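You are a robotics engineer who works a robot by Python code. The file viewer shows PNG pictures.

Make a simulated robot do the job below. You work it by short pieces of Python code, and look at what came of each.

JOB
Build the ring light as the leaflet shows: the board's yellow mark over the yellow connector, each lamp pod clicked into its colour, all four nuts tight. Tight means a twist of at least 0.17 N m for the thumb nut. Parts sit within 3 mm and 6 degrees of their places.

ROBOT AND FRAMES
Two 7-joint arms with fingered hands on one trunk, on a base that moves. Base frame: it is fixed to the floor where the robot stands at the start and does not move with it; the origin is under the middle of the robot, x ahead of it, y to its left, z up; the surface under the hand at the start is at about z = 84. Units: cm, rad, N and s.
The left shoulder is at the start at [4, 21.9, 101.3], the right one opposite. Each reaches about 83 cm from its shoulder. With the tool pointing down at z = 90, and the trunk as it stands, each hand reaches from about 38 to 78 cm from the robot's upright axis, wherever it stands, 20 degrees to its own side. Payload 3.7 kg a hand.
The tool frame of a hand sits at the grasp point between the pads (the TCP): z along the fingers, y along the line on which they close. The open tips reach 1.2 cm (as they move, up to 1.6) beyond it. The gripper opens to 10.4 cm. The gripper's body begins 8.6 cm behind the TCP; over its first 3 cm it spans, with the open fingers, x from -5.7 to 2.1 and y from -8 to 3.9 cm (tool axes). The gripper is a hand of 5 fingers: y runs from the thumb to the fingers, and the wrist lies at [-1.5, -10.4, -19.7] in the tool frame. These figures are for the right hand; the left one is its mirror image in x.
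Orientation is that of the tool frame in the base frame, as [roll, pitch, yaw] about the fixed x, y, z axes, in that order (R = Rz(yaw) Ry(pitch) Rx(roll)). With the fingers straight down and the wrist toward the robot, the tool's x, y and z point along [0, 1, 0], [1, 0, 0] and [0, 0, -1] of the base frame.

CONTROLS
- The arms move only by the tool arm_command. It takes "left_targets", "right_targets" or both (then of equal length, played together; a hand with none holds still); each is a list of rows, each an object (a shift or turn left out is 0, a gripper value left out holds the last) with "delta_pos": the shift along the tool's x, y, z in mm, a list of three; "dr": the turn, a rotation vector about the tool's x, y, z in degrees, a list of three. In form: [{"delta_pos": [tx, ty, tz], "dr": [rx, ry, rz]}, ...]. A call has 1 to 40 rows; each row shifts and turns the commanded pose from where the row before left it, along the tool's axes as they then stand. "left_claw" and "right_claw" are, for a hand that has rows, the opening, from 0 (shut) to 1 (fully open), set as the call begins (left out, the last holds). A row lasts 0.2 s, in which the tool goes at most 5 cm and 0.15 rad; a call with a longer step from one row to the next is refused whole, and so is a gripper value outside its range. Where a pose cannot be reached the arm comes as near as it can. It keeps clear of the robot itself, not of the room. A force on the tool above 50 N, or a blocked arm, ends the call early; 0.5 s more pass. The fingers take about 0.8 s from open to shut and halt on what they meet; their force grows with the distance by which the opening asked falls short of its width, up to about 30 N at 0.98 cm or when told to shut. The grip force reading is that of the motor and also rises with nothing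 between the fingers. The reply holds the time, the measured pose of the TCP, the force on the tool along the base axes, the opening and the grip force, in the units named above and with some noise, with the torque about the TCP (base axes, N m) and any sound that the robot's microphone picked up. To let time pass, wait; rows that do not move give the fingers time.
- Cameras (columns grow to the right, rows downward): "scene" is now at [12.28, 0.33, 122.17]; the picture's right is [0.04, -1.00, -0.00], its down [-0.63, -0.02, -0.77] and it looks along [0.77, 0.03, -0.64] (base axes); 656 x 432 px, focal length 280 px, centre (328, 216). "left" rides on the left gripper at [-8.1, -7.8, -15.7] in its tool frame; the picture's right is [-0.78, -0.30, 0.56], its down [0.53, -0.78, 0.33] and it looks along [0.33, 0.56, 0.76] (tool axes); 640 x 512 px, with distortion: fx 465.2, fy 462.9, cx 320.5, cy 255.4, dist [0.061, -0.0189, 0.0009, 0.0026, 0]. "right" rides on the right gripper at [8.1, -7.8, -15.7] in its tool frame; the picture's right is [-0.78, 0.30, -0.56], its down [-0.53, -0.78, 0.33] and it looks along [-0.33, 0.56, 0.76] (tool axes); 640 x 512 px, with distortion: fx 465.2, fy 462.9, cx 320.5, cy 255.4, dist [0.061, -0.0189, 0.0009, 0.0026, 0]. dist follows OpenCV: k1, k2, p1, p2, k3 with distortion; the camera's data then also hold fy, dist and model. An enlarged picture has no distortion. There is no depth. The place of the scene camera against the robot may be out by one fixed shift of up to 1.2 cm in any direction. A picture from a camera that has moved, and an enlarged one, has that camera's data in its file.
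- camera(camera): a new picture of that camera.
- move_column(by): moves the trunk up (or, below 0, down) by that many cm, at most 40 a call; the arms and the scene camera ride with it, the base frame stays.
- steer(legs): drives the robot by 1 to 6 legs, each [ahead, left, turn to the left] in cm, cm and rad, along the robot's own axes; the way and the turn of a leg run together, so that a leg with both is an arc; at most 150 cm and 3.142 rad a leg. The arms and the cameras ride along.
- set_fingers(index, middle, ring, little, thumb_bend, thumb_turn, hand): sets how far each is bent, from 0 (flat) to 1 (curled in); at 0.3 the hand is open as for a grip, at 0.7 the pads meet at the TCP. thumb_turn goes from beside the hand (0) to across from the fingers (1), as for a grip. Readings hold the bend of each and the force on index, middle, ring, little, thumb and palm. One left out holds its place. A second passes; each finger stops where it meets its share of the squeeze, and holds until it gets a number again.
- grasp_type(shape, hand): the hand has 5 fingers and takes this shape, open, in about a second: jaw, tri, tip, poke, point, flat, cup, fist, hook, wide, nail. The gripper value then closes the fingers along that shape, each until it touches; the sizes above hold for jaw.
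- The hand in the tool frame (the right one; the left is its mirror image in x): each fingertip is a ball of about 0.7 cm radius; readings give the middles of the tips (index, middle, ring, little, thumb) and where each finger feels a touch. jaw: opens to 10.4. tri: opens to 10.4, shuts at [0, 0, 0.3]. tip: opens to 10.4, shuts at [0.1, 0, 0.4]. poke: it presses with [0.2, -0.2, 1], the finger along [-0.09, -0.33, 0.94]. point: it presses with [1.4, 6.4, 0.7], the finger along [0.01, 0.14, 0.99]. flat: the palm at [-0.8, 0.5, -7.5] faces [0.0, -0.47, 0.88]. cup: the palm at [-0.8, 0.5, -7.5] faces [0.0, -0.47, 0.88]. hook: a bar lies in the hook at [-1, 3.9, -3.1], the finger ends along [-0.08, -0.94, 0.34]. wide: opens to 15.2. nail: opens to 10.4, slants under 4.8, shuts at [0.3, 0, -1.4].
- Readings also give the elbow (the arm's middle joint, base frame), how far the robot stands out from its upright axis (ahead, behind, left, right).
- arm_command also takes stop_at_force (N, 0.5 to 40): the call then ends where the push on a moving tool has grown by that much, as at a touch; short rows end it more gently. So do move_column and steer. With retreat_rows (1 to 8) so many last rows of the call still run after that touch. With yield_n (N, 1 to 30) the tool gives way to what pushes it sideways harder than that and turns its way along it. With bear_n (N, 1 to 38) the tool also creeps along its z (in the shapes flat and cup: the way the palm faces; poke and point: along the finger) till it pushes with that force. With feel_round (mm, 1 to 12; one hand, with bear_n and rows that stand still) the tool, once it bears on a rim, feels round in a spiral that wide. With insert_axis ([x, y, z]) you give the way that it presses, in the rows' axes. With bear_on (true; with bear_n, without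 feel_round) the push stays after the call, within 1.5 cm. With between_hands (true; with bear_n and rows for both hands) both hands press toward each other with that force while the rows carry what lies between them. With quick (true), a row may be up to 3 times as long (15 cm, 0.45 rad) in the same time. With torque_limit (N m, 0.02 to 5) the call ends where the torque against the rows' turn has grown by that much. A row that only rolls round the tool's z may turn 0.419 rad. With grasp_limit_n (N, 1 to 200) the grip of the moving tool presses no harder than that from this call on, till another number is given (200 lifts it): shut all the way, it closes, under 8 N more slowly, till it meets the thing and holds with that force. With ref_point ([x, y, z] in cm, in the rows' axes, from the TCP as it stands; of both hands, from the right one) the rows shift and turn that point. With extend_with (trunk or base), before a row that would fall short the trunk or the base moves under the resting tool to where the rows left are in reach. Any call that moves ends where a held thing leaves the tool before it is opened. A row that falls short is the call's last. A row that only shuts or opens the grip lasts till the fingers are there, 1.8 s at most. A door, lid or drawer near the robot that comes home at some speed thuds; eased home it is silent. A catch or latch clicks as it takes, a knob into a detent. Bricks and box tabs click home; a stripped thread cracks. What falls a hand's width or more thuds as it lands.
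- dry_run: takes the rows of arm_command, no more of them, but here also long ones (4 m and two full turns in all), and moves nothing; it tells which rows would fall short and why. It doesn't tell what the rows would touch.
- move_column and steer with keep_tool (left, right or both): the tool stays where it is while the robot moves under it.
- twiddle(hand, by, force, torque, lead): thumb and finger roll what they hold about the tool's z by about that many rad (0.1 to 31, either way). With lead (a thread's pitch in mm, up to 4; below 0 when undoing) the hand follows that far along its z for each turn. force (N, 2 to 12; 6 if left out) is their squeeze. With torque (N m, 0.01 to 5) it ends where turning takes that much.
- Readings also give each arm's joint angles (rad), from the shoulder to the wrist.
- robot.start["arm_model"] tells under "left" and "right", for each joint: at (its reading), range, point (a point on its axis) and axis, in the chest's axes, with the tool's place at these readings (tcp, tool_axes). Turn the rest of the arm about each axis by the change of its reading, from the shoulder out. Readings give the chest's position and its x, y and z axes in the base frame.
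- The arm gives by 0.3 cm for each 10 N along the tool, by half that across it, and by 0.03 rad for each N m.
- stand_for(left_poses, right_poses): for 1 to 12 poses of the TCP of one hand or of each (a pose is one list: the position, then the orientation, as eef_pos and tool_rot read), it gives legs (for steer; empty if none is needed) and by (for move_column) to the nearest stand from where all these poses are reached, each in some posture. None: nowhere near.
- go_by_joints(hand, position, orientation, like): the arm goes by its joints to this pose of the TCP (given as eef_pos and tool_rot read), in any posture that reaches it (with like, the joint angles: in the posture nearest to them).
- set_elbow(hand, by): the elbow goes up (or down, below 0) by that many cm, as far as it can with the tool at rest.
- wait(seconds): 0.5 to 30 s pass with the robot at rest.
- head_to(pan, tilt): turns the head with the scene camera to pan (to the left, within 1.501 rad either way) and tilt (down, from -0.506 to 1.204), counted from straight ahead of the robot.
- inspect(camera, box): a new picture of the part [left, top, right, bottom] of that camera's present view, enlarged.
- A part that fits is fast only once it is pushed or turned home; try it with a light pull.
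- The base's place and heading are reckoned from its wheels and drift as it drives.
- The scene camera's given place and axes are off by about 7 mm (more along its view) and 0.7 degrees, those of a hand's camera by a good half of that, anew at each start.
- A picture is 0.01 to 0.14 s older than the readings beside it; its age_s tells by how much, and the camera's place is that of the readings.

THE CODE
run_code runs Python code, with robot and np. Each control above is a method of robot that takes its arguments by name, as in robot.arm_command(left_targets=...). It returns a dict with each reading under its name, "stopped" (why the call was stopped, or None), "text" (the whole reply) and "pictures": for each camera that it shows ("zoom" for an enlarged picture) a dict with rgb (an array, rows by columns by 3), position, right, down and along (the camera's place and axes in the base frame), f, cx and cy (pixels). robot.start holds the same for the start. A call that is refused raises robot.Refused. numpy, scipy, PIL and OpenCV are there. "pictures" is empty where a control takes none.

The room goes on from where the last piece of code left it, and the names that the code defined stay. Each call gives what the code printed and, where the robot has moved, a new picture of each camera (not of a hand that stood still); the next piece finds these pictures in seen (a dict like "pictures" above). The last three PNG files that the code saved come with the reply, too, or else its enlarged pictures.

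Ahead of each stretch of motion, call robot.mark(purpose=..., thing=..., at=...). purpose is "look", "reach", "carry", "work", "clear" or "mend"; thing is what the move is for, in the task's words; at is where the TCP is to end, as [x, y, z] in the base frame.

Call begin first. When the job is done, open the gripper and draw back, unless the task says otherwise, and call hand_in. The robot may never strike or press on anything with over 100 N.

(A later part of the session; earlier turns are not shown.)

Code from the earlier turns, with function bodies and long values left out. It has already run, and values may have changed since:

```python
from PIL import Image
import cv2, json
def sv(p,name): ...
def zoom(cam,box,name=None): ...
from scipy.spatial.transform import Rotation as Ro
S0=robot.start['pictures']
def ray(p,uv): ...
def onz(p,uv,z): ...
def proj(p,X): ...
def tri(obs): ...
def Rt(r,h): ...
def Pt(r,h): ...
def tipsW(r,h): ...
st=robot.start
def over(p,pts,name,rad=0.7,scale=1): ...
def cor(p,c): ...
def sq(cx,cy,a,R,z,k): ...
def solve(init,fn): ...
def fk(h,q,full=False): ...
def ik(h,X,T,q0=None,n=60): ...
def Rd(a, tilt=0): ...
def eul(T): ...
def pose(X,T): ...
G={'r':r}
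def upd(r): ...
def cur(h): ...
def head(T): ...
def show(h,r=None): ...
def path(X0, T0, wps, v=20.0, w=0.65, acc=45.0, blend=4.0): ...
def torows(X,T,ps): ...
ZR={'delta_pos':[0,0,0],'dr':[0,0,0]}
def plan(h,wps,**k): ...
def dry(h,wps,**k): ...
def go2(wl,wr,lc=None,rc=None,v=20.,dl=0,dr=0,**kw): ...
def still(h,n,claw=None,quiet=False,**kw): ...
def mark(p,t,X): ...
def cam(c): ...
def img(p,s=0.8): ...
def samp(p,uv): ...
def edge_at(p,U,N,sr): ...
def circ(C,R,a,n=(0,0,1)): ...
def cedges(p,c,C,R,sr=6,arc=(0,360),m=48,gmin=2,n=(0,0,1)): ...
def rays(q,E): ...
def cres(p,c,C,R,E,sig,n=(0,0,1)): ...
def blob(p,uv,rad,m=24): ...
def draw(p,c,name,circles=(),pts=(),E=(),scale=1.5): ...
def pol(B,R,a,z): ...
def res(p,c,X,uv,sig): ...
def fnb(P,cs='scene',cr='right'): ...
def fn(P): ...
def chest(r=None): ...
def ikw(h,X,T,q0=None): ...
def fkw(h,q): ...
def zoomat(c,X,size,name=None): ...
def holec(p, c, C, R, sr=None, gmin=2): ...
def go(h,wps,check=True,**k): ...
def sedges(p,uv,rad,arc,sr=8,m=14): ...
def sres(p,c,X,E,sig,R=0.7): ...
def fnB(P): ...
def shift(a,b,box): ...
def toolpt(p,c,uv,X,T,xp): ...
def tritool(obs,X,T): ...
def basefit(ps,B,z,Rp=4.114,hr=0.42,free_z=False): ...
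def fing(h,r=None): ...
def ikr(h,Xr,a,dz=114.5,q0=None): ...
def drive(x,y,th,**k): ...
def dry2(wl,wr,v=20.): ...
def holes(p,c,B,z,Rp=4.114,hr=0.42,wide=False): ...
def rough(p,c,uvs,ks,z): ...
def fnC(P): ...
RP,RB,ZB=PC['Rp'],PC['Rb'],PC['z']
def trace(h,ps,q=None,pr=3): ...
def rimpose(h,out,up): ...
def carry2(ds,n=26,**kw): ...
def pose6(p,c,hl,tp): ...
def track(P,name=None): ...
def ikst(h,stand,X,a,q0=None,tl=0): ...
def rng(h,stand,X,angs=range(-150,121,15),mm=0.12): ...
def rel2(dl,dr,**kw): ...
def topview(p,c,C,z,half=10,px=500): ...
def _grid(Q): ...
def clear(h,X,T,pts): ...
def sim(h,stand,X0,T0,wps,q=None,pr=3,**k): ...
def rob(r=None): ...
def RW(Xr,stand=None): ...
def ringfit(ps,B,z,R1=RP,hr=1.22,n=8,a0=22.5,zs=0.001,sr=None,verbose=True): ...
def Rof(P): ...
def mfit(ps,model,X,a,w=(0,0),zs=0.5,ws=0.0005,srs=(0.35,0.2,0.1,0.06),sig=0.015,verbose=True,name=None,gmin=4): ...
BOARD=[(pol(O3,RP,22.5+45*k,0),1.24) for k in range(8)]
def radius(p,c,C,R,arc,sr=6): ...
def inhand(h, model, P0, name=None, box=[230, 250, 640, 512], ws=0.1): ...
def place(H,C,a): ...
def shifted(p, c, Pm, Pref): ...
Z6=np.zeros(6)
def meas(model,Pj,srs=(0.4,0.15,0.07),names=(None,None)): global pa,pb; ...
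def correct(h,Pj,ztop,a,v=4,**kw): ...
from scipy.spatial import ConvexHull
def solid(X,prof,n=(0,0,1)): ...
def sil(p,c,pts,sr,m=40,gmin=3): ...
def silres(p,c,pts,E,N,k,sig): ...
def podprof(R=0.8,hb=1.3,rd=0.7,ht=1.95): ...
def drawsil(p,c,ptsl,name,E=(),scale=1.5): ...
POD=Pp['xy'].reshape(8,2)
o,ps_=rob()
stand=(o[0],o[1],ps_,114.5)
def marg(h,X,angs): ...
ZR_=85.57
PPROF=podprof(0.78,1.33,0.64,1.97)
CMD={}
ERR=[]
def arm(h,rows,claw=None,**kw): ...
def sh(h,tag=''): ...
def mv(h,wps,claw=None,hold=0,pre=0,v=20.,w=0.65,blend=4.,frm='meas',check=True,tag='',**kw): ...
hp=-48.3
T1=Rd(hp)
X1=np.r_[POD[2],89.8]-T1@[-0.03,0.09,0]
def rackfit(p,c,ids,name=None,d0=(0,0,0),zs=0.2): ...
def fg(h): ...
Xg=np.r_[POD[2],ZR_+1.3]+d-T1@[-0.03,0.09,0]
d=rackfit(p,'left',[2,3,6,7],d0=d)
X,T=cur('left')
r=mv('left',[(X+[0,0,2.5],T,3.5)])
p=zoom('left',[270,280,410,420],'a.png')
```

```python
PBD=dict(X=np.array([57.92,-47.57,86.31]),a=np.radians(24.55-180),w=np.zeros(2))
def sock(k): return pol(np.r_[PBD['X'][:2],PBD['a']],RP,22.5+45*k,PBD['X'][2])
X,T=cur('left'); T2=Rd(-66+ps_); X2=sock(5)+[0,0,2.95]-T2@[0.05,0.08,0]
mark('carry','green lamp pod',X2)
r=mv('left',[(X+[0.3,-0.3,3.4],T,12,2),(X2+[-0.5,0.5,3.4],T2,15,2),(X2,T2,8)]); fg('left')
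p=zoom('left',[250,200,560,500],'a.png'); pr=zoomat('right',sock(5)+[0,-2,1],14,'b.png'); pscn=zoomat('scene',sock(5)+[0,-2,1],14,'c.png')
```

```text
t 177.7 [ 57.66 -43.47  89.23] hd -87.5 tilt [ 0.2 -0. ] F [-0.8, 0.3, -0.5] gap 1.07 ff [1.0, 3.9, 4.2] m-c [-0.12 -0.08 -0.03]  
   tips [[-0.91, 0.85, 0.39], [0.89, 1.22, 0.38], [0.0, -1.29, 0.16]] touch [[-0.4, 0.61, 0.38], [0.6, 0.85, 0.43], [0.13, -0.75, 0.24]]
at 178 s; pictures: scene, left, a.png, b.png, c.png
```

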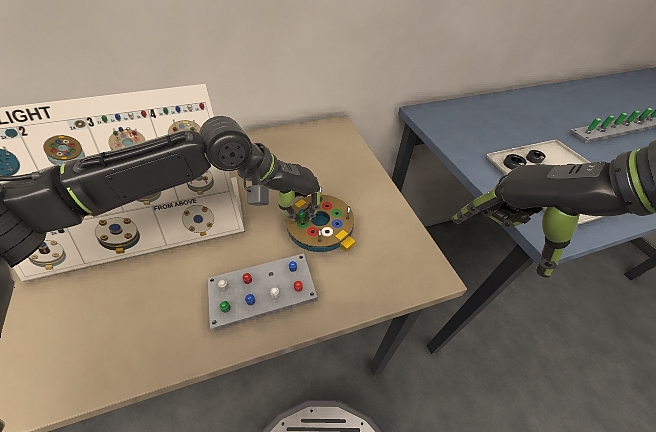

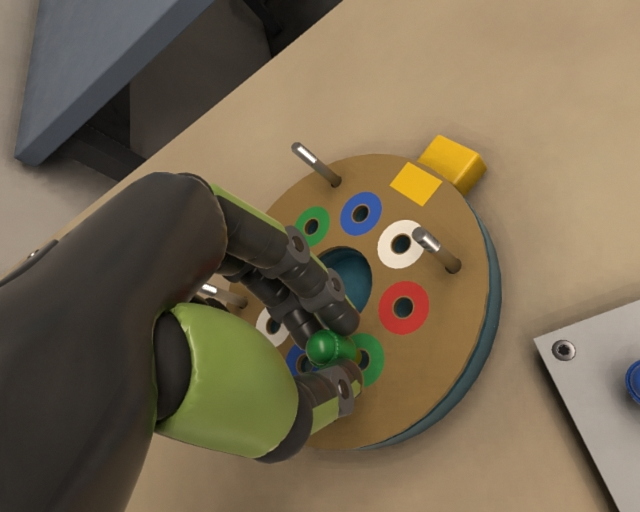

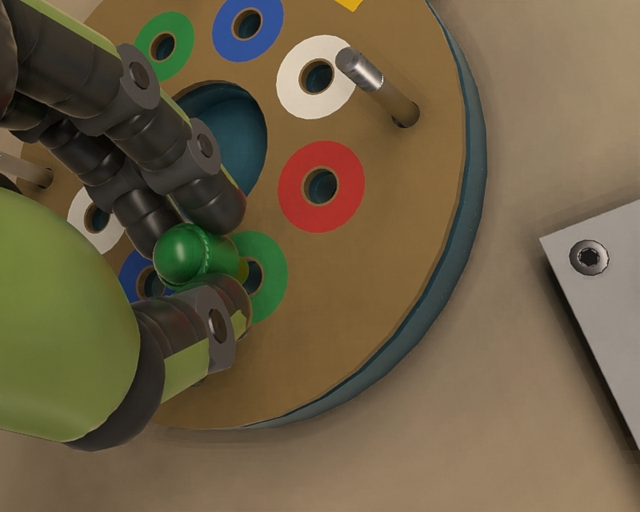

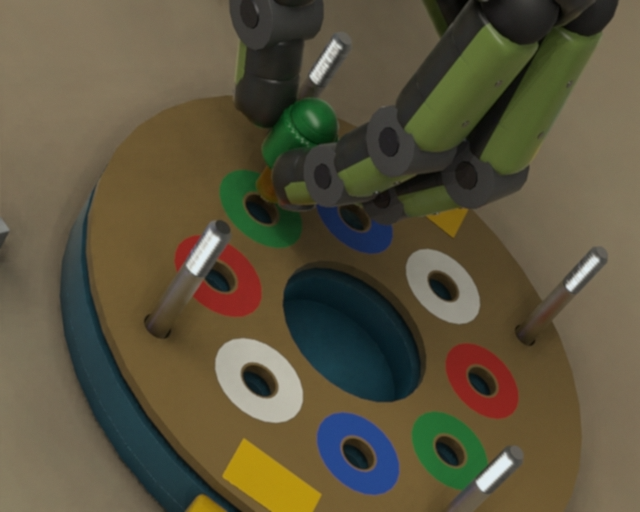

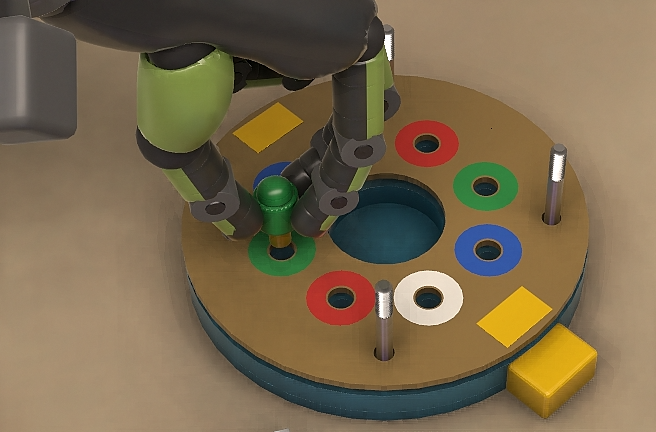

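```python
def reg(p,c,model=None,Pref=None,P0=None,zs=0.001,srs=(0.4,0.15,0.06)):
    model=model or BOARD; Pref=Pref or PBD; P0=P0 or Pref
    return mfit([(p,c)],model,P0['X'],P0['a'],zs=zs,srs=srs,verbose=False)
def caps(h,X,T,shape='tri'):
    r=G['r']; ft=np.array(r[h+'_fingertips']); out=[]
    for i in ((0,1) if shape=='tri' else (0,)):
        t=ft[i]; sl=np.radians(np.interp(t[1],[0.7,1.8,4.2,5.8],[44,33,16,-16])); dip=t+1.62*np.array([0,np.sin(sl),-np.cos(sl)]); pip=dip+[0,0.85,-2.38]
        out+=[(t,dip,0.72),(dip,pip,0.95)]
    t=ft[4]; ip=t+[0,-1.25,-1.85]; out+=[(t,ip,0.8),(ip,np.array([0,-4.3,-4.6]),1.1),(np.array([0,-4.3,-4.6]),np.array([0,-4.5,-10]),1.7)]
    S=np.concatenate([np.c_[X+np.linspace(a,b,6)@T.T,np.full(6,R)] for a,b,R in out]); return S
def visible(q,E,dist,S,mar):
    D=rays(q,E); D/=np.linalg.norm(D,axis=1)[:,None]; V=S[:,:3]-q['position']; t=D@V.T; d2=(V*V).sum(1)-t*t
    return ~((d2<(S[:,3]+mar)**2)&(t<dist+0.3)).any(1)
PEG=dict(r=0.38,l=1.1)
def podpts(P):
    n=np.array([P['n'][0],P['n'][1],1.]); return solid(P['X'],PPROF,n),solid(P['X'],[(P['pr'],0),(P['pr'],-P['pl']+0.08),(P['pr']-0.08,-P['pl'])],n)
def podfit(qs,X0,S,name=None,free=False):
    P=dict(X=np.array(X0,float),n=np.zeros(2),pr=PEG['r'],pl=PEG['l'])
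    for sr in (0.25,0.12,0.07):
        ob=[]; body,peg=podpts(P)
        for q in qs:
            dist=np.linalg.norm(P['X']-q['position'])
            E,N,k=sil(q,Z6,body,sr,m=48); ok=visible(q,E,dist-0.5,S,0.1) if len(E) else np.zeros(0,bool)
            hp_=proj(q,peg); hp_=hp_[ConvexHull(hp_).vertices].astype(np.float32); hb_=proj(q,body); hb_=hb_[ConvexHull(hb_).vertices].astype(np.float32)
            ob.append((q,0,E[ok],N[ok],k))
            E,N,k=sil(q,Z6,peg,sr,m=28)
            if len(E):
                ok=visible(q,E,dist+0.3,S,0.1)&np.array([cv2.pointPolygonTest(hb_,(float(u[0]),float(u[1])),True)<-0.12*k for u in E])
                ob.append((q,1,E[ok],N[ok],k))
        ob=[o for o in ob if len(o[2])]
        def f(P):
            g=podpts(P); s=0.3 if free else 0.002
            return [silres(q,Z6,g[j],E,N,k,max(0.025,sr/4)) for q,j,E,N,k in ob]+[P['n']/0.08,(P['X']-X0)/0.25,[(P['pr']-PEG['r'])/s,(P['pl']-PEG['l'])/s]]
        P,sd,s=solve(P,f)
    if name:
        ims=[]
        for q in qs:
            drawsil(q,Z6,podpts(P),name,np.concatenate([o[2] for o in ob if o[0] is q]+[np.zeros((0,2))]),scale=1); im=np.array(Image.open(name)); u=proj(q,P['X']+[0,0,0.4])[0]; R=int(2.4*q['f']/np.linalg.norm(P['X']-q['position']))
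            ims.append(cv2.resize(cv2.getRectSubPix(im,(2*R,2*R),(float(u[0]),float(u[1]))),(420,420),interpolation=cv2.INTER_CUBIC))
        Image.fromarray(np.hstack(ims)).save(name)
    P['tip']=P['X']-P['pl']*np.array([P['n'][0],P['n'][1],1.]); P['inl']='%d/%d'%((np.abs(s.fun)<1.3).sum(),len(s.fun)); P['sd']=sd
    return P
REG={'scene':PBD,'right':dict(PBD,X=PBD['X']+[0.2,0.22,0]),'left':PBD}
def views(C,size=6,cams=('left','right','scene')):
    out=[]
    for c in cams:
        w=zoom('left',[250,140,560,460]) if c=='left' else zoomat(c,REG[c]['X'],15)
        Pm=reg(w,c,P0=dict(REG[c],X=np.r_[REG[c]['X'][:2],PBD['X'][2]]),zs=0.3 if c=='left' else 0.001); REG[c]=Pm
        out.append(shifted(zoomat(c,C+Pm['X']-PBD['X'],size),c,Pm,PBD))
    return out
def tcpB():
    X,T=cur('left'); Rz=Ro.from_euler('z',PBD['a']-REG['left']['a']).as_matrix(); return PBD['X']+Rz@(X-REG['left']['X']),Rz@T
X,T=cur('left'); qs=views(X+T@[0.05,0.08,0.8]); print({c:(np.round(REG[c]['X']-PBD['X'],2),round(np.degrees(REG[c]['a']-PBD['a']),2)) for c in REG})
XB,TB=tcpB(); Pq=podfit(qs,XB+TB@[0.05,0.08,1.22],caps('left',XB,TB),'a.png',free=True)
print(Pq['inl'],'foot in tool',TB.T@(Pq['X']-XB),'tilt',np.degrees(Pq['n']),'peg',Pq['pr'],Pq['pl'],'tip-sock',Pq['tip']-sock(5),Pq['sd'])
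```

```text
{'scene': (array([ 0.02, -0.01, -0.  ]), np.float64(0.15)), 'right': (array([0.26, 0.21, 0.  ]), np.float64(0.17)), 'left': (array([ 0.12,  0.12, -0.03]), np.float64(0.14))}
82/91 foot in tool [ 0.128 -0.173  1.077] tilt [2.408 0.872] peg 0.39571211054562105 1.1887313000461648 tip-sock [-0.15   0.052  0.688] {'X': array([0.011, 0.006, 0.016]), 'n': array([0.013, 0.007]), 'pr': np.float64(0.013139601906818463), 'pl': np.float64(0.027926163502661614)}
at 182 s; pictures: a.png
```

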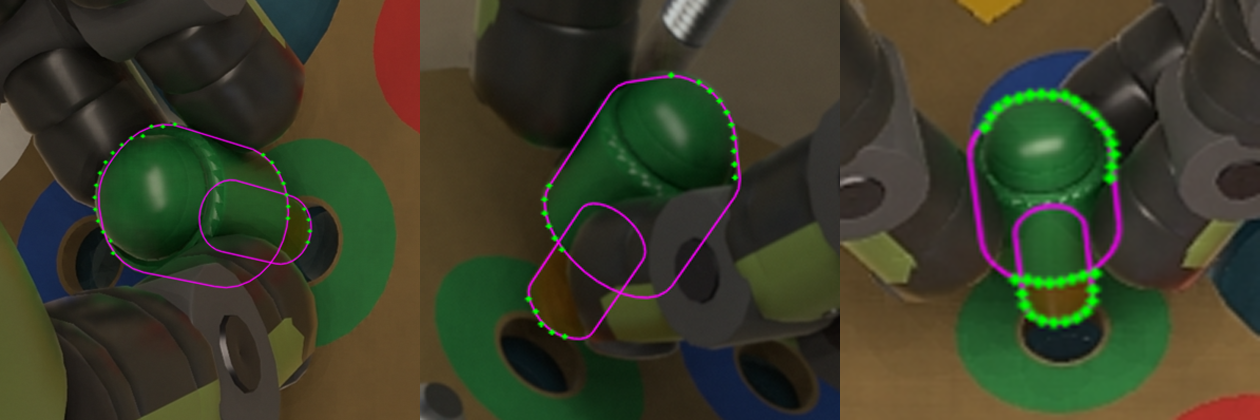

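```python
PEG=dict(r=0.395,l=1.19)
def align(Pq,target,v=2.5,tiltgain=1.0,**kw):
    XB,TB=tcpB(); X,T=cur('left'); n=np.array([Pq['n'][0],Pq['n'][1],1.]); n/=np.linalg.norm(n)
    Rn=Ro.from_rotvec(np.cross(n,[0,0,1])*tiltgain).as_matrix(); Xn=np.array(target)+Rn@(XB-Pq['tip'])
    G['foot']=TB.T@(Pq['X']-XB)
    return mv('left',[(X+Xn-XB,Rn@T,v)],check=False,w=0.2,**kw)
def lookpod(k,name=None):
    X,T=cur('left'); qs=views(X+T@G['foot']+[0,0,0.4]-(REG['left']['X']-PBD['X'])); XB,TB=tcpB()
    Pq=podfit(qs,XB+TB@G['foot'],caps('left',XB,TB),name)
    print('  pod',Pq['inl'],'foot in tool',np.round(TB.T@(Pq['X']-XB),2),'tilt',np.round(np.degrees(Pq['n']),1),'tip-sock',np.round(Pq['tip']-sock(k),2)); return Pq
mark('carry','green lamp pod',cur('left')[0]-[0,0,0.5])
r=align(Pq,sock(5)+[0,0,0.2]); Pq=lookpod(5,'a.png')
```

```text
t 183.2 [ 57.8  -43.42  88.82] hd -87.5 tilt [2.6 0.7] F [0.9, 0.5, -0.1] gap 1.07 ff [0.9, 3.8, 4.1] m-c [-0.03  0.06  0.06]  
  pod 92/98 foot in tool [-0.02  0.07  1.01] tilt [0.7 0.5] tip-sock [ 0.08 -0.01  0.25]
at 185 s; pictures: scene, left, a.png
```

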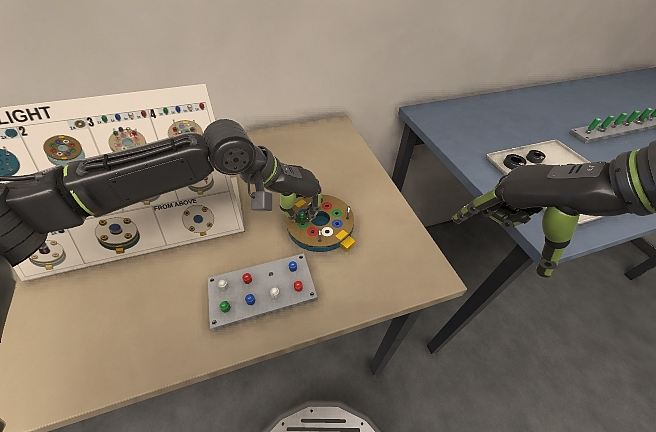

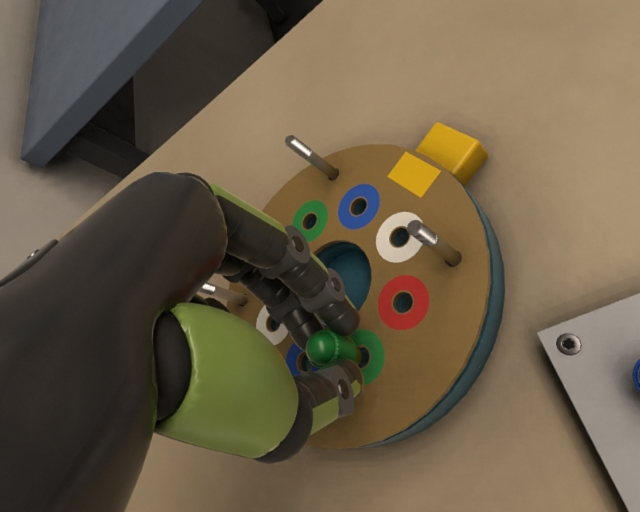

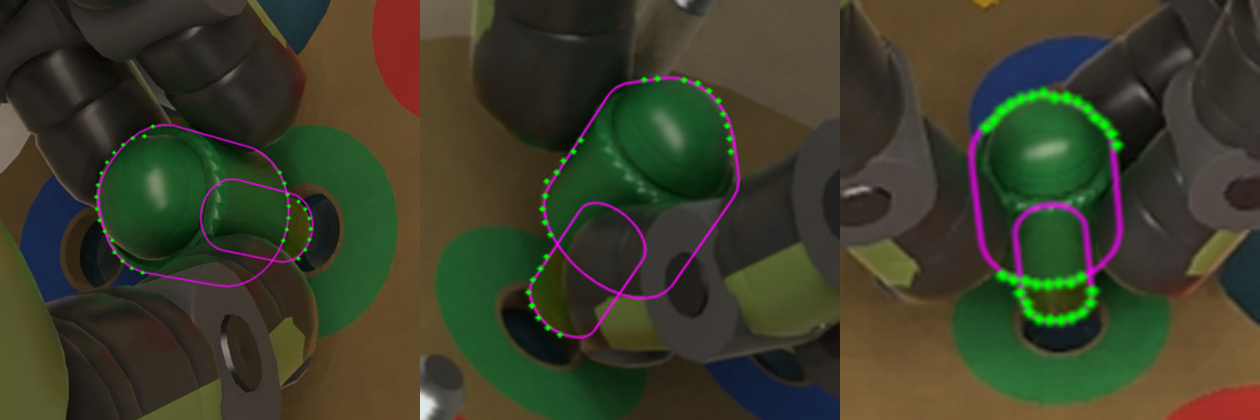

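```python
CAMAX={'left':np.array([[-0.78,-0.30,0.56],[0.53,-0.78,0.33],[0.33,0.56,0.76]]).T}
_p=S0['left']; _T=Rt(st,'left'); CAMAX['left']=_T.T@np.stack([_p['right'],_p['down'],_p['along']],1); CAMP={'left':_T.T@(_p['position']-Pt(st,'left'))}; print(CAMAX['left'],CAMP['left'])
def tcp_of(p,h='left'):
    T=np.stack([p['right'],p['down'],p['along']],1)@CAMAX[h].T; return p['position']-T@CAMP[h],T
def samepose(p,w):
    for k in ('position','right','down','along'): p[k]=w[k]
    return p
def views(C,size=6,cams=('left','right','scene')):
    raw=[]
    for c in cams:
        w=zoom('left',[250,140,560,460]) if c=='left' else zoomat(c,REG[c]['X'],15)
        raw.append((c,w,samepose(zoomat(c,C+REG[c]['X']-PBD['X'],size),w)))
    out=[]
    for c,w,t in raw:
        Pm=reg(w,c,P0=dict(REG[c],X=np.r_[REG[c]['X'][:2],PBD['X'][2]]),zs=0.3 if c=='left' else 0.001); REG[c]=Pm
        if c=='left': G['tcpL']=tcp_of(w)
        out.append(shifted(t,c,Pm,PBD))
    return out
def tcpB():
    X,T=G['tcpL']; Rz=Ro.from_euler('z',PBD['a']-REG['left']['a']).as_matrix(); return PBD['X']+Rz@(X-REG['left']['X']),Rz@T
print(tcp_of(cam('left'))[0],cur('left')[0])
X,T=cur('left'); dxy=(sock(5)-Pq['tip'])*[1,1,0]
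mark('work','green lamp pod',X-[0,0,1.4])
r=mv('left',[(X+dxy-[0,0,0.15],T,1.0,0.05),(X+dxy-[0,0,1.5],T,1.5)],check=False,stop_at_force=4); fg('left')
Pq=lookpod(5,'a.png')
```

```text
[[-0.777  0.534  0.334]
 [-0.295 -0.777  0.556]
 [ 0.557  0.333  0.761]] [ -8.128  -7.737 -15.668]
[ 57.671 -43.494  89.011] [ 57.8  -43.42  88.82]
 t 188.6 [ 57.76 -43.46  87.47] hd -87.5 tilt [2.6 0.7] F [-1.2, -0.1, 1.5] gap 1.1 ff [1.2, 3.6, 4.4] m-c [0.02 0.   0.21]  ['heard: snap']
   tips [[-0.91, 0.85, 0.39], [0.89, 1.22, 0.38], [0.0, -1.29, 0.16]] touch [[-0.38, 0.67, 0.42], [0.58, 0.87, 0.32], [0.07, -0.67, 0.18]]
  pod 58/79 foot in tool [-0.06 -0.13  1.1 ] tilt [ 1.2 -5.3] tip-sock [-0.18  0.22 -1.  ]
at 189 s; pictures: scene, left, a.png
```

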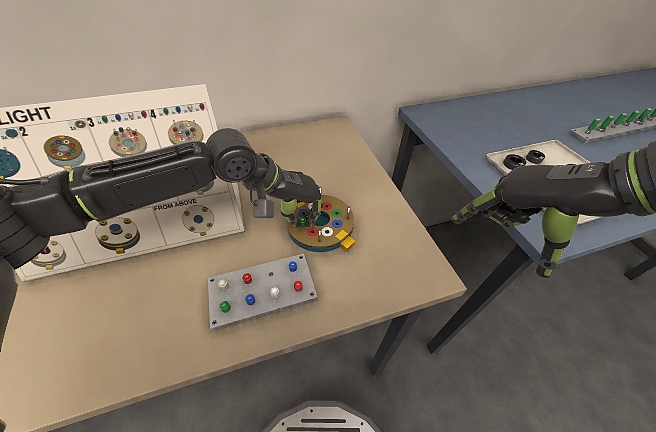

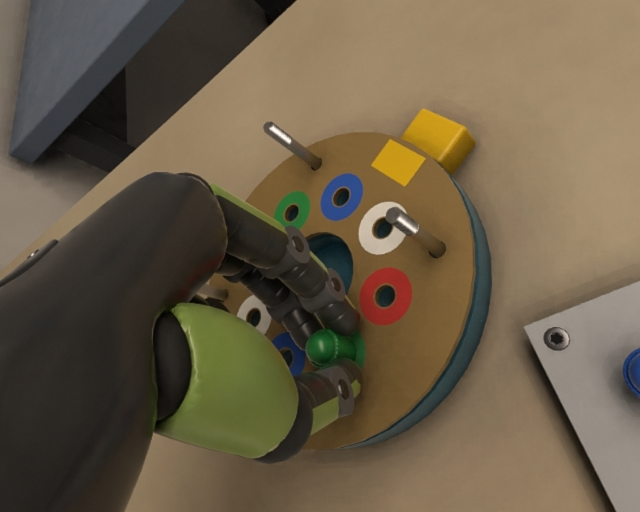

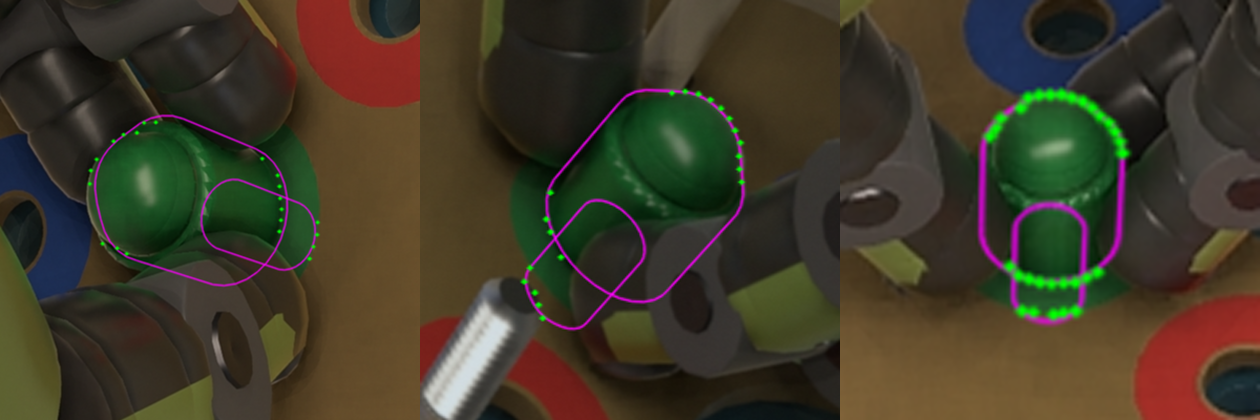

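```python
a0=zoomat('scene',sock(5)+[0,-1,0.5],10)
mark('work','green lamp pod',cur('left')[0]+[0,0,0.4])
r=arm('left',[{'delta_pos':[0,0,-2.5]}]*2+[ZR]*2); sh('left'); fg('left')
a1=zoomat('scene',sock(5)+[0,-1,0.5],10)
Image.fromarray(np.hstack([a0['rgb'],a1['rgb']])).save('a.png')
Pm=mfit([(zoomat('scene',PBD['X'],15),'scene'),(shifted(zoomat('right',PBD['X'],15),'right',REG['right'],REG['scene']),Z6)],BOARD,REG['scene']['X'],REG['scene']['a'],ws=0.05,srs=(0.3,0.12,0.06))
```

```text
t 191.7 [ 57.64 -43.45  87.56] hd -87.4 tilt [2.6 0.8] F [-0.4, -0.1, -5.9] gap 1.03 ff [1.1, 3.2, 3.4] m-c [-0.08  0.02 -0.2 ]  
   tips [[-0.96, 1.02, 0.39], [0.89, 1.22, 0.38], [0.0, -1.29, 0.16]] touch [[-0.36, 0.73, 0.43], [0.65, 0.71, 0.37], [0.15, -0.63, 0.17]]
X [ 57.97 -47.59  86.34] a -155.35 w [ 0.5 -0.2] inl 267/314
at 192 s; pictures: scene, a.png
```

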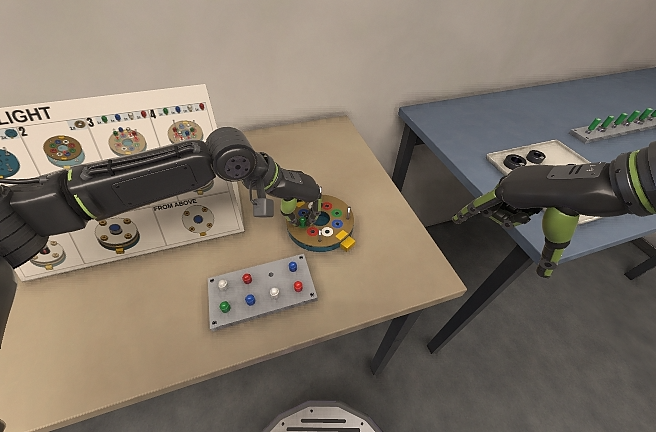

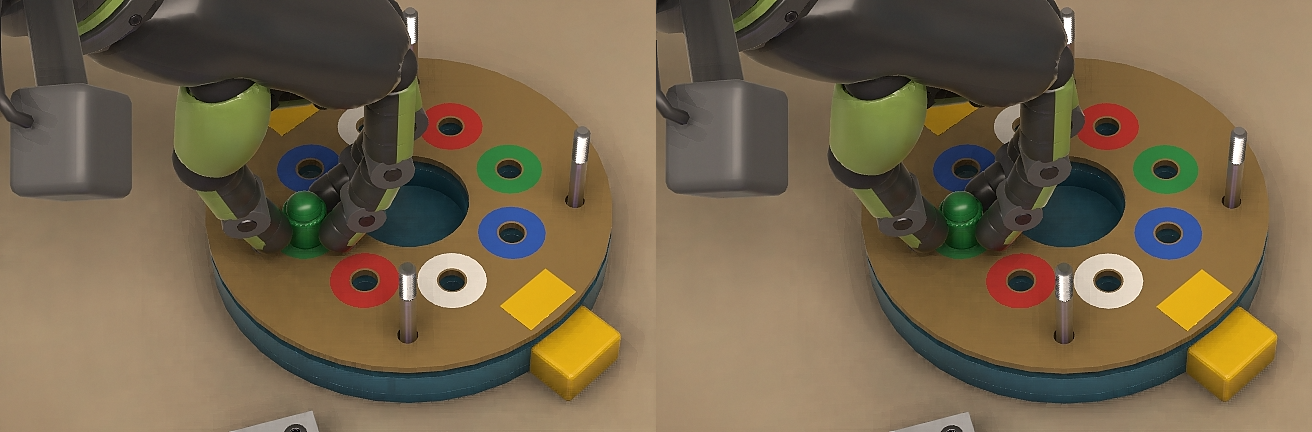

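```python
LEFTP={0,1,3,4,5,6,7}; RD={'d':np.zeros(3)}
_arm=arm
def arm(h,rows,claw=None,**kw):
    r=_arm(h,rows,claw,**kw)
    if np.linalg.norm(r[h+'_wrist_force'])<2 and h in CMD:
        X,T=CMD[h]; Xm,Tm=cur(h); CMD[h]=(X+0.3*(Xm-X),Ro.from_rotvec(0.5*Ro.from_matrix(Tm@T.T).as_rotvec()).as_matrix()@T)
    return r
def pickhead(i,want):
    nb=[np.degrees(np.arctan2(*(POD[j]-POD[i])[::-1])) for j in LEFTP if j!=i and np.linalg.norm(POD[j]-POD[i])<5]
    for da in sorted(range(-60,61,2),key=abs):
        a=want+da
        if all(abs((a-b+90)%180-90)>=41 for b in nb) and ikst('left',stand,np.r_[POD[i],87],a)[2]>0.15: return a
def chk(h,wps,**k):
    X,T=cur(h); q=G['r'][h+'_joint angles']; m=np.full(4,99.)
    for X,T in path(X,T,wps,**k)[::2]:
        q,e,mm,pts=ikw(h,X,T,q); m=np.minimum(m,clear(h,X,T,pts))
    if m.min()<1.5: raise RuntimeError('leaflet %s'%m)
    return m
def fetchpod(i,k,hd,col):
    T2=Rd(hd+ps_); T1=Rd(pickhead(i,hd+ps_)); off=np.array([0.02,0.05,0])
    X,T=CMD['left']; X1=np.r_[POD[i],89.6]-T1@off
    mark('clear','lamp pod',X+[0,0,4.5])
    wp=[(X+[0,0,4.6],T,12,1.5),(X1+[0,0,2.9],T1,20,2),(X1,T1,10)]; m=chk('left',wp)
    mark('reach',col+' lamp pod',X1)
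    mv('left',wp,claw=0.27,pre=2,frm='cmd',tag='hover')
    p=zoom('left',[250,160,600,500]); Xc,Tc=tcp_of(p)
    q=cor(p,'left'); ids=[j for j in LEFTP if (lambda u:60<u[0]<600 and 30<u[1]<480)(proj(q,np.r_[POD[j],86.5])[0]) and (j==i or (Tc.T@(np.r_[POD[j],86]-Xc))[0]<0.5)]
    d=rackfit(p,'left',ids,'a.png',d0=Xc-CMD['left'][0]); dl=np.r_[POD[i],ZR_+1.25]+d-Tc@off-Xc
    X,T=CMD['left']; assert np.linalg.norm(dl[:2])<0.8 and -3.4<dl[2]<-2.2,dl
    mv('left',[(X+dl+[0,0,1],T1,8,0.5),(X+dl,T1,5)],frm='cmd',check=False,tag='down')
    r=arm('left',[ZR]*2,claw=0.0,grasp_limit_n=8); sh('left','grip'); fg('left'); LEFTP.discard(i)
    assert min(r['left_finger forces'][4],sum(r['left_finger forces'][:2]))>1.5
    X,T=CMD['left']; G['foot']=np.array([0.02,0.0,1.15]); X2=sock(k)+[0,0,2.85]-T2@off
    mark('carry',col+' lamp pod',X2)
    wp=[(X+[0,0,2],T,5,0.5),(X+[0,0,6.2],T,15,2.5),(X2+[0,0,3.9],T2,20,2),(X2,T2,8)]; chk('left',wp)
    mv('left',wp,frm='cmd',tag='carry'); fg('left')
    return lookpod(k,'b.png')
Pq=fetchpod(3,4,-100,'blue')
```

```text
hover t 196.2 [ 48.28 -38.35  89.58] hd -121.7 tilt [ 0.2 -0.1] F [-0.2, -0.1, 0.9] gap 2.63 ff [0.0, 0.0, 0.0] m-c [ 0.08  0.03 -0.01]  
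rack d [ 0.3   0.16 -0.3 ] inl 75/96
down t 198.5 [ 48.43 -38.17  86.64] hd -121.7 tilt [ 0.2 -0.1] F [0.6, 0.1, 0.9] gap 2.62 ff [0.0, 0.1, 0.8] m-c [0.02 0.02 0.04]  
grip t 199.6 [ 48.42 -38.22  86.66] hd -121.7 tilt [ 0.2 -0.1] F [0.1, 0.4, 1.0] gap 0.58 ff [1.5, 2.0, 4.3] m-c [ 0.01 -0.02  0.04]  
   tips [[-0.9, 0.97, 0.49], [1.01, 1.08, 0.46], [0.01, -1.39, 0.4]] touch [[-0.49, 0.65, 0.36], [0.5, 0.71, 0.37], [-0.07, -0.99, 0.6]]
carry t 202.6 [ 60.8  -44.48  89.09] hd -121.8 tilt [-0.2 -0. ] F [-0.2, 0.1, 0.1] gap 0.69 ff [3.3, 3.5, 6.4] m-c [ 0.06  0.03 -0.05]  
   tips [[-0.9, 0.97, 0.49], [1.01, 1.08, 0.46], [-0.03, -1.27, 0.25]] touch [[-0.48, 0.62, 0.39], [0.6, 0.76, 0.39], [-0.03, -0.7, 0.26]]
  pod 70/81 foot in tool [-0.08 -0.04  1.21] tilt [ 1.7 -2.4] tip-sock [-0.31  0.07  0.56]
at 203 s; pictures: scene, left, a.png, b.png
```

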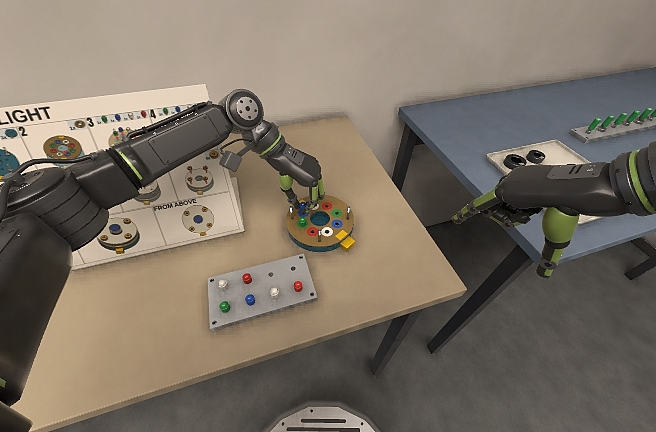

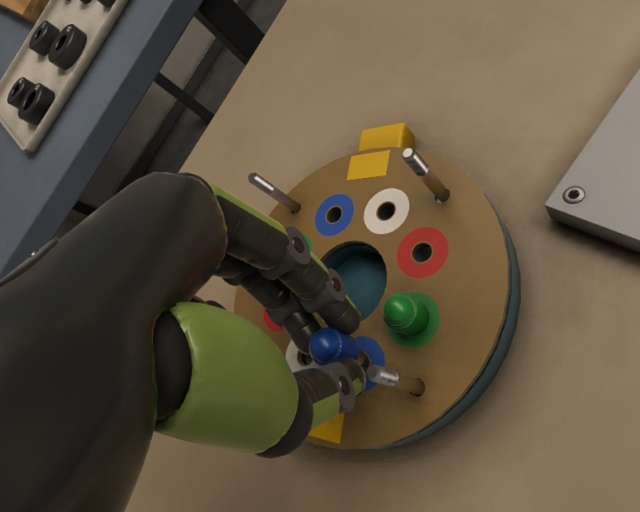

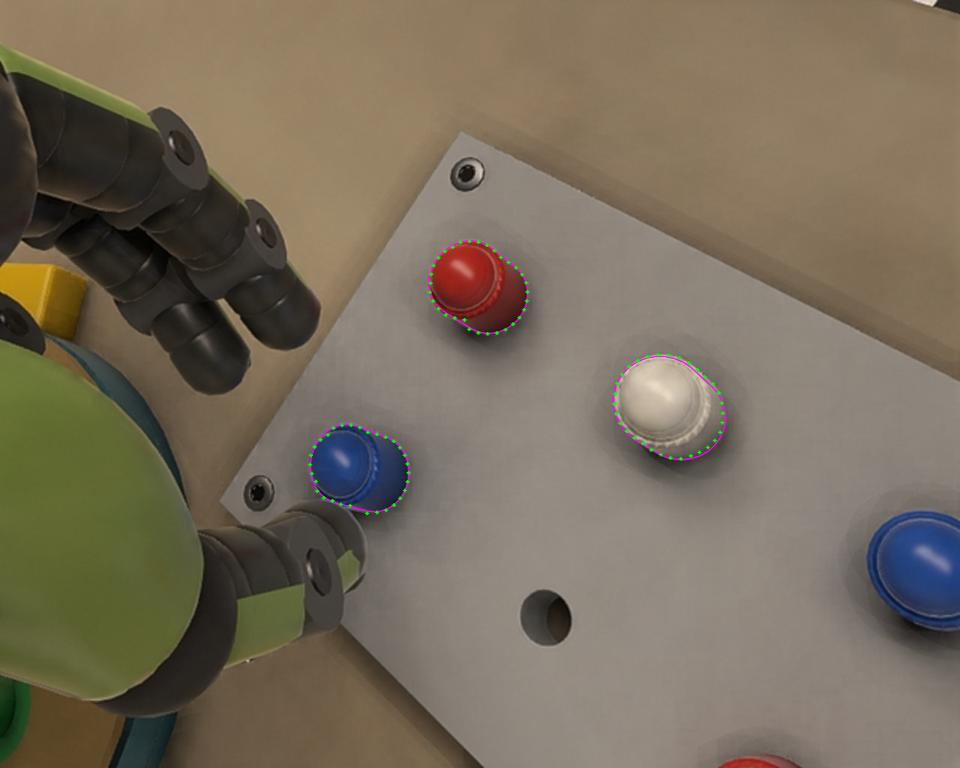

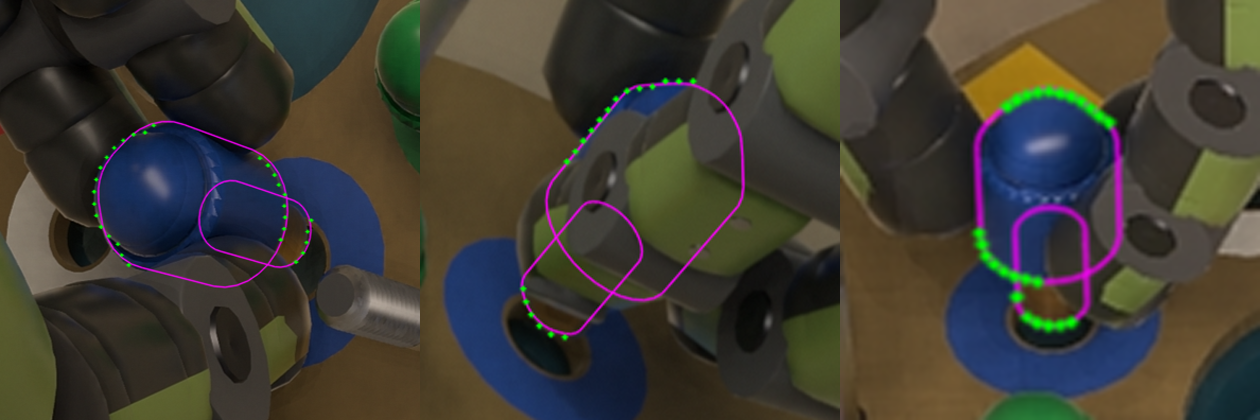

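```python
def heard(r): return [l for l in r['text'].split('\n') if l.startswith('heard')]
def insertpod(k,Pq,col,second=True):
    mark('carry',col+' lamp pod',cur('left')[0]-[0,0,0.4])
    if second:
        align(Pq,sock(k)+[0,0,0.22],tiltgain=0.8,tag='align'); Pq=lookpod(k,'b.png')
    X,T=cur('left'); d=sock(k)-Pq['tip']; dxy=d*[1,1,0]; assert np.linalg.norm(dxy)<0.35
    mark('work',col+' lamp pod',X+d-[0,0,1.2])
    r=mv('left',[(X+dxy+[0,0,d[2]+0.1],T,1.2,0.05),(X+d-[0,0,1.3],T,1.6)],check=False,stop_at_force=5,tag='insert'); fg('left')
    zoomat('scene',sock(k),9,'c.png')
    return bool(heard(r))
ok=insertpod(4,Pq,'blue'); print(ok)
```

```text
align t 204.0 [ 61.05 -44.57  88.75] hd -121.8 tilt [ 1.2 -2.1] F [-0.2, -0.5, -0.2] gap 0.6 ff [2.9, 3.4, 6.0] m-c [ 0.03 -0.05 -0.04]  
  pod 73/80 foot in tool [-0.05 -0.02  1.23] tilt [0.6 1.4] tip-sock [ 0.06 -0.05  0.25]
insert t 205.9 [ 60.93 -44.37  87.46] hd -121.8 tilt [ 1.2 -2.1] F [-0.5, -0.1, 4.1] gap 0.59 ff [3.9, 5.3, 10.3] m-c [-0.03  0.1   0.22]  ['heard: snap']
   tips [[-0.9, 0.97, 0.49], [1.01, 1.08, 0.46], [0.12, -1.2, 0.28]] touch [[-0.45, 0.54, 0.44], [0.65, 0.84, 0.35], [-0.19, -0.87, 0.56]]
True
at 206 s; pictures: scene, left, b.png, c.png
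```

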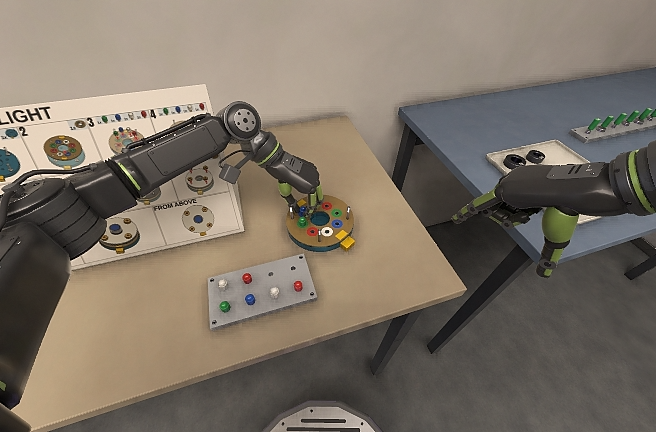

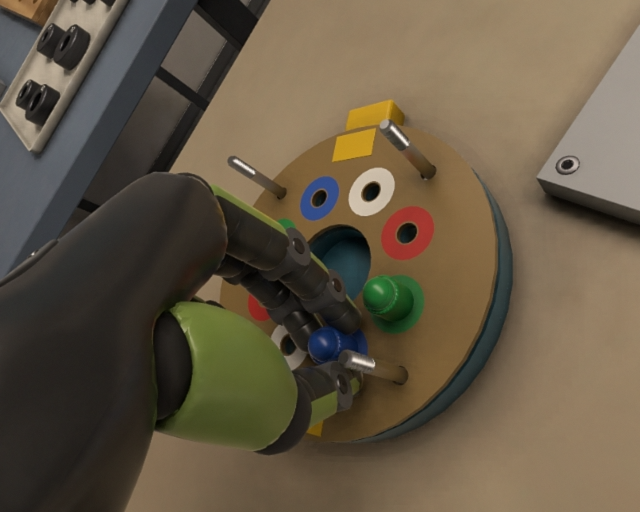

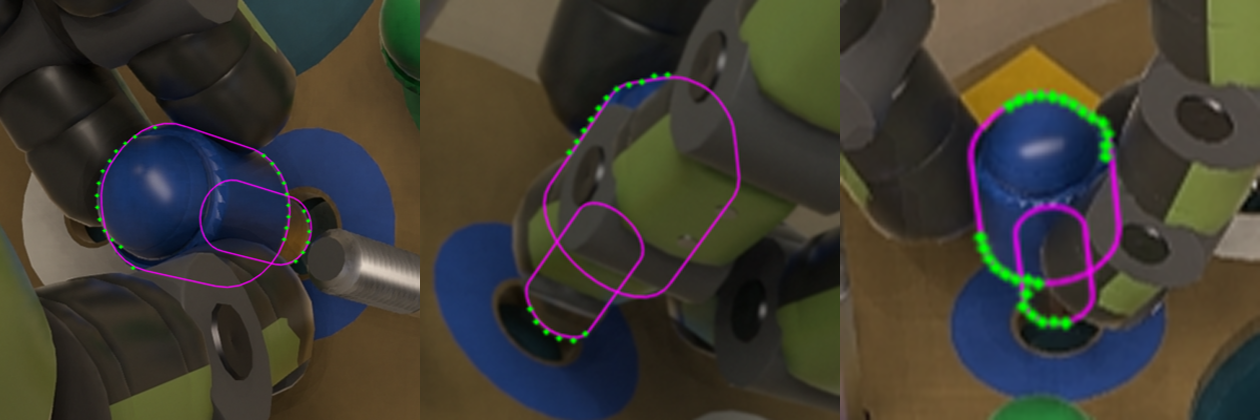

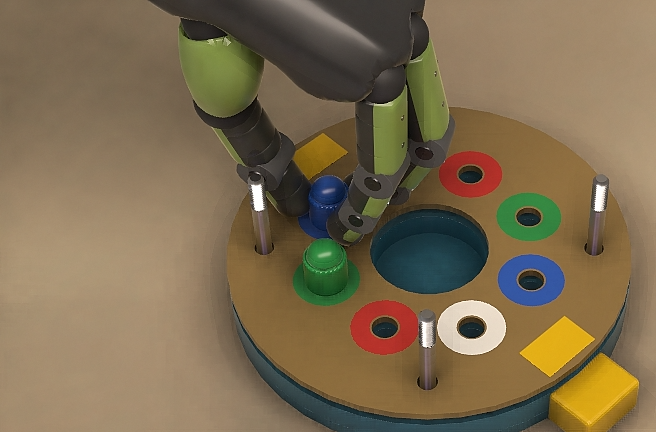

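```python
Pq=fetchpod(6,3,-102,'white'); ok=insertpod(3,Pq,'white'); print(ok)
```

```text
hover t 209.7 [ 44.06 -33.68  89.64] hd -136.1 tilt [ 0.  -0.1] F [0.8, -0.6, 0.3] gap 2.71 ff [0.0, 0.1, 0.0] m-c [-0.    0.07  0.03]  
rack d [0.1  0.31 0.  ] inl 29/60
down t 212.5 [ 44.19 -33.67  86.74] hd -135.8 tilt [0. 0.] F [0.3, -0.1, 0.4] gap 2.71 ff [0.1, 0.0, 0.0] m-c [-0.07 -0.03 -0.  ]  
grip t 214.0 [ 44.19 -33.68  86.79] hd -135.8 tilt [0. 0.] F [0.3, 0.1, 0.0] gap 0.6 ff [2.2, 4.5, 6.6] m-c [-0.05 -0.02  0.03]  
   tips [[-0.9, 0.66, 0.39], [0.87, 1.08, 0.47], [-0.01, -1.26, 0.4]] touch [[-0.38, 0.41, 0.39], [0.6, 0.69, 0.5], [0.1, -0.88, 0.28]]
carry t 217.5 [ 61.91 -47.37  89.18] hd -123.7 tilt [0.  0.2] F [-0.3, 0.1, -0.2] gap 0.33 ff [2.3, 7.3, 9.3] m-c [-0.08  0.    0.01]  
   tips [[-0.9, 0.66, 0.39], [0.87, 1.08, 0.47], [-0.01, -1.29, 0.48]] touch [[-0.36, 0.44, 0.41], [0.67, 0.69, 0.53], [0.11, -0.65, 0.4]]
  pod 64/69 foot in tool [ 0.16 -0.06  1.38] tilt [ 0.1 -1.3] tip-sock [-0.17  0.01  0.33]
align t 218.8 [ 62.14 -47.35  89.04] hd -123.6 tilt [ 0.  -0.8] F [1.2, 0.2, -0.6] gap 0.56 ff [2.2, 7.3, 9.1] m-c [-0.01 -0.01 -0.01]  
  pod 62/69 foot in tool [ 0.2  -0.11  1.4 ] tilt [-1.2 -1.9] tip-sock [ 0.25 -0.    0.19]
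insert t 220.7 [ 62.03 -47.23  87.55] hd -123.6 tilt [ 0.1 -0.9] F [-1.2, 0.6, 2.4] gap 0.5 ff [2.0, 7.9, 9.4] m-c [ 0.13  0.11 -0.01]  ['heard: snap']
   tips [[-0.84, 0.59, 0.34], [0.84, 1.07, 0.44], [0.06, -1.34, 0.23]] touch [[-0.37, 0.44, 0.39], [0.67, 0.77, 0.32], [0.15, -0.82, 0.29]]
True
at 221 s; pictures: scene, left, a.png, b.png, c.png
```

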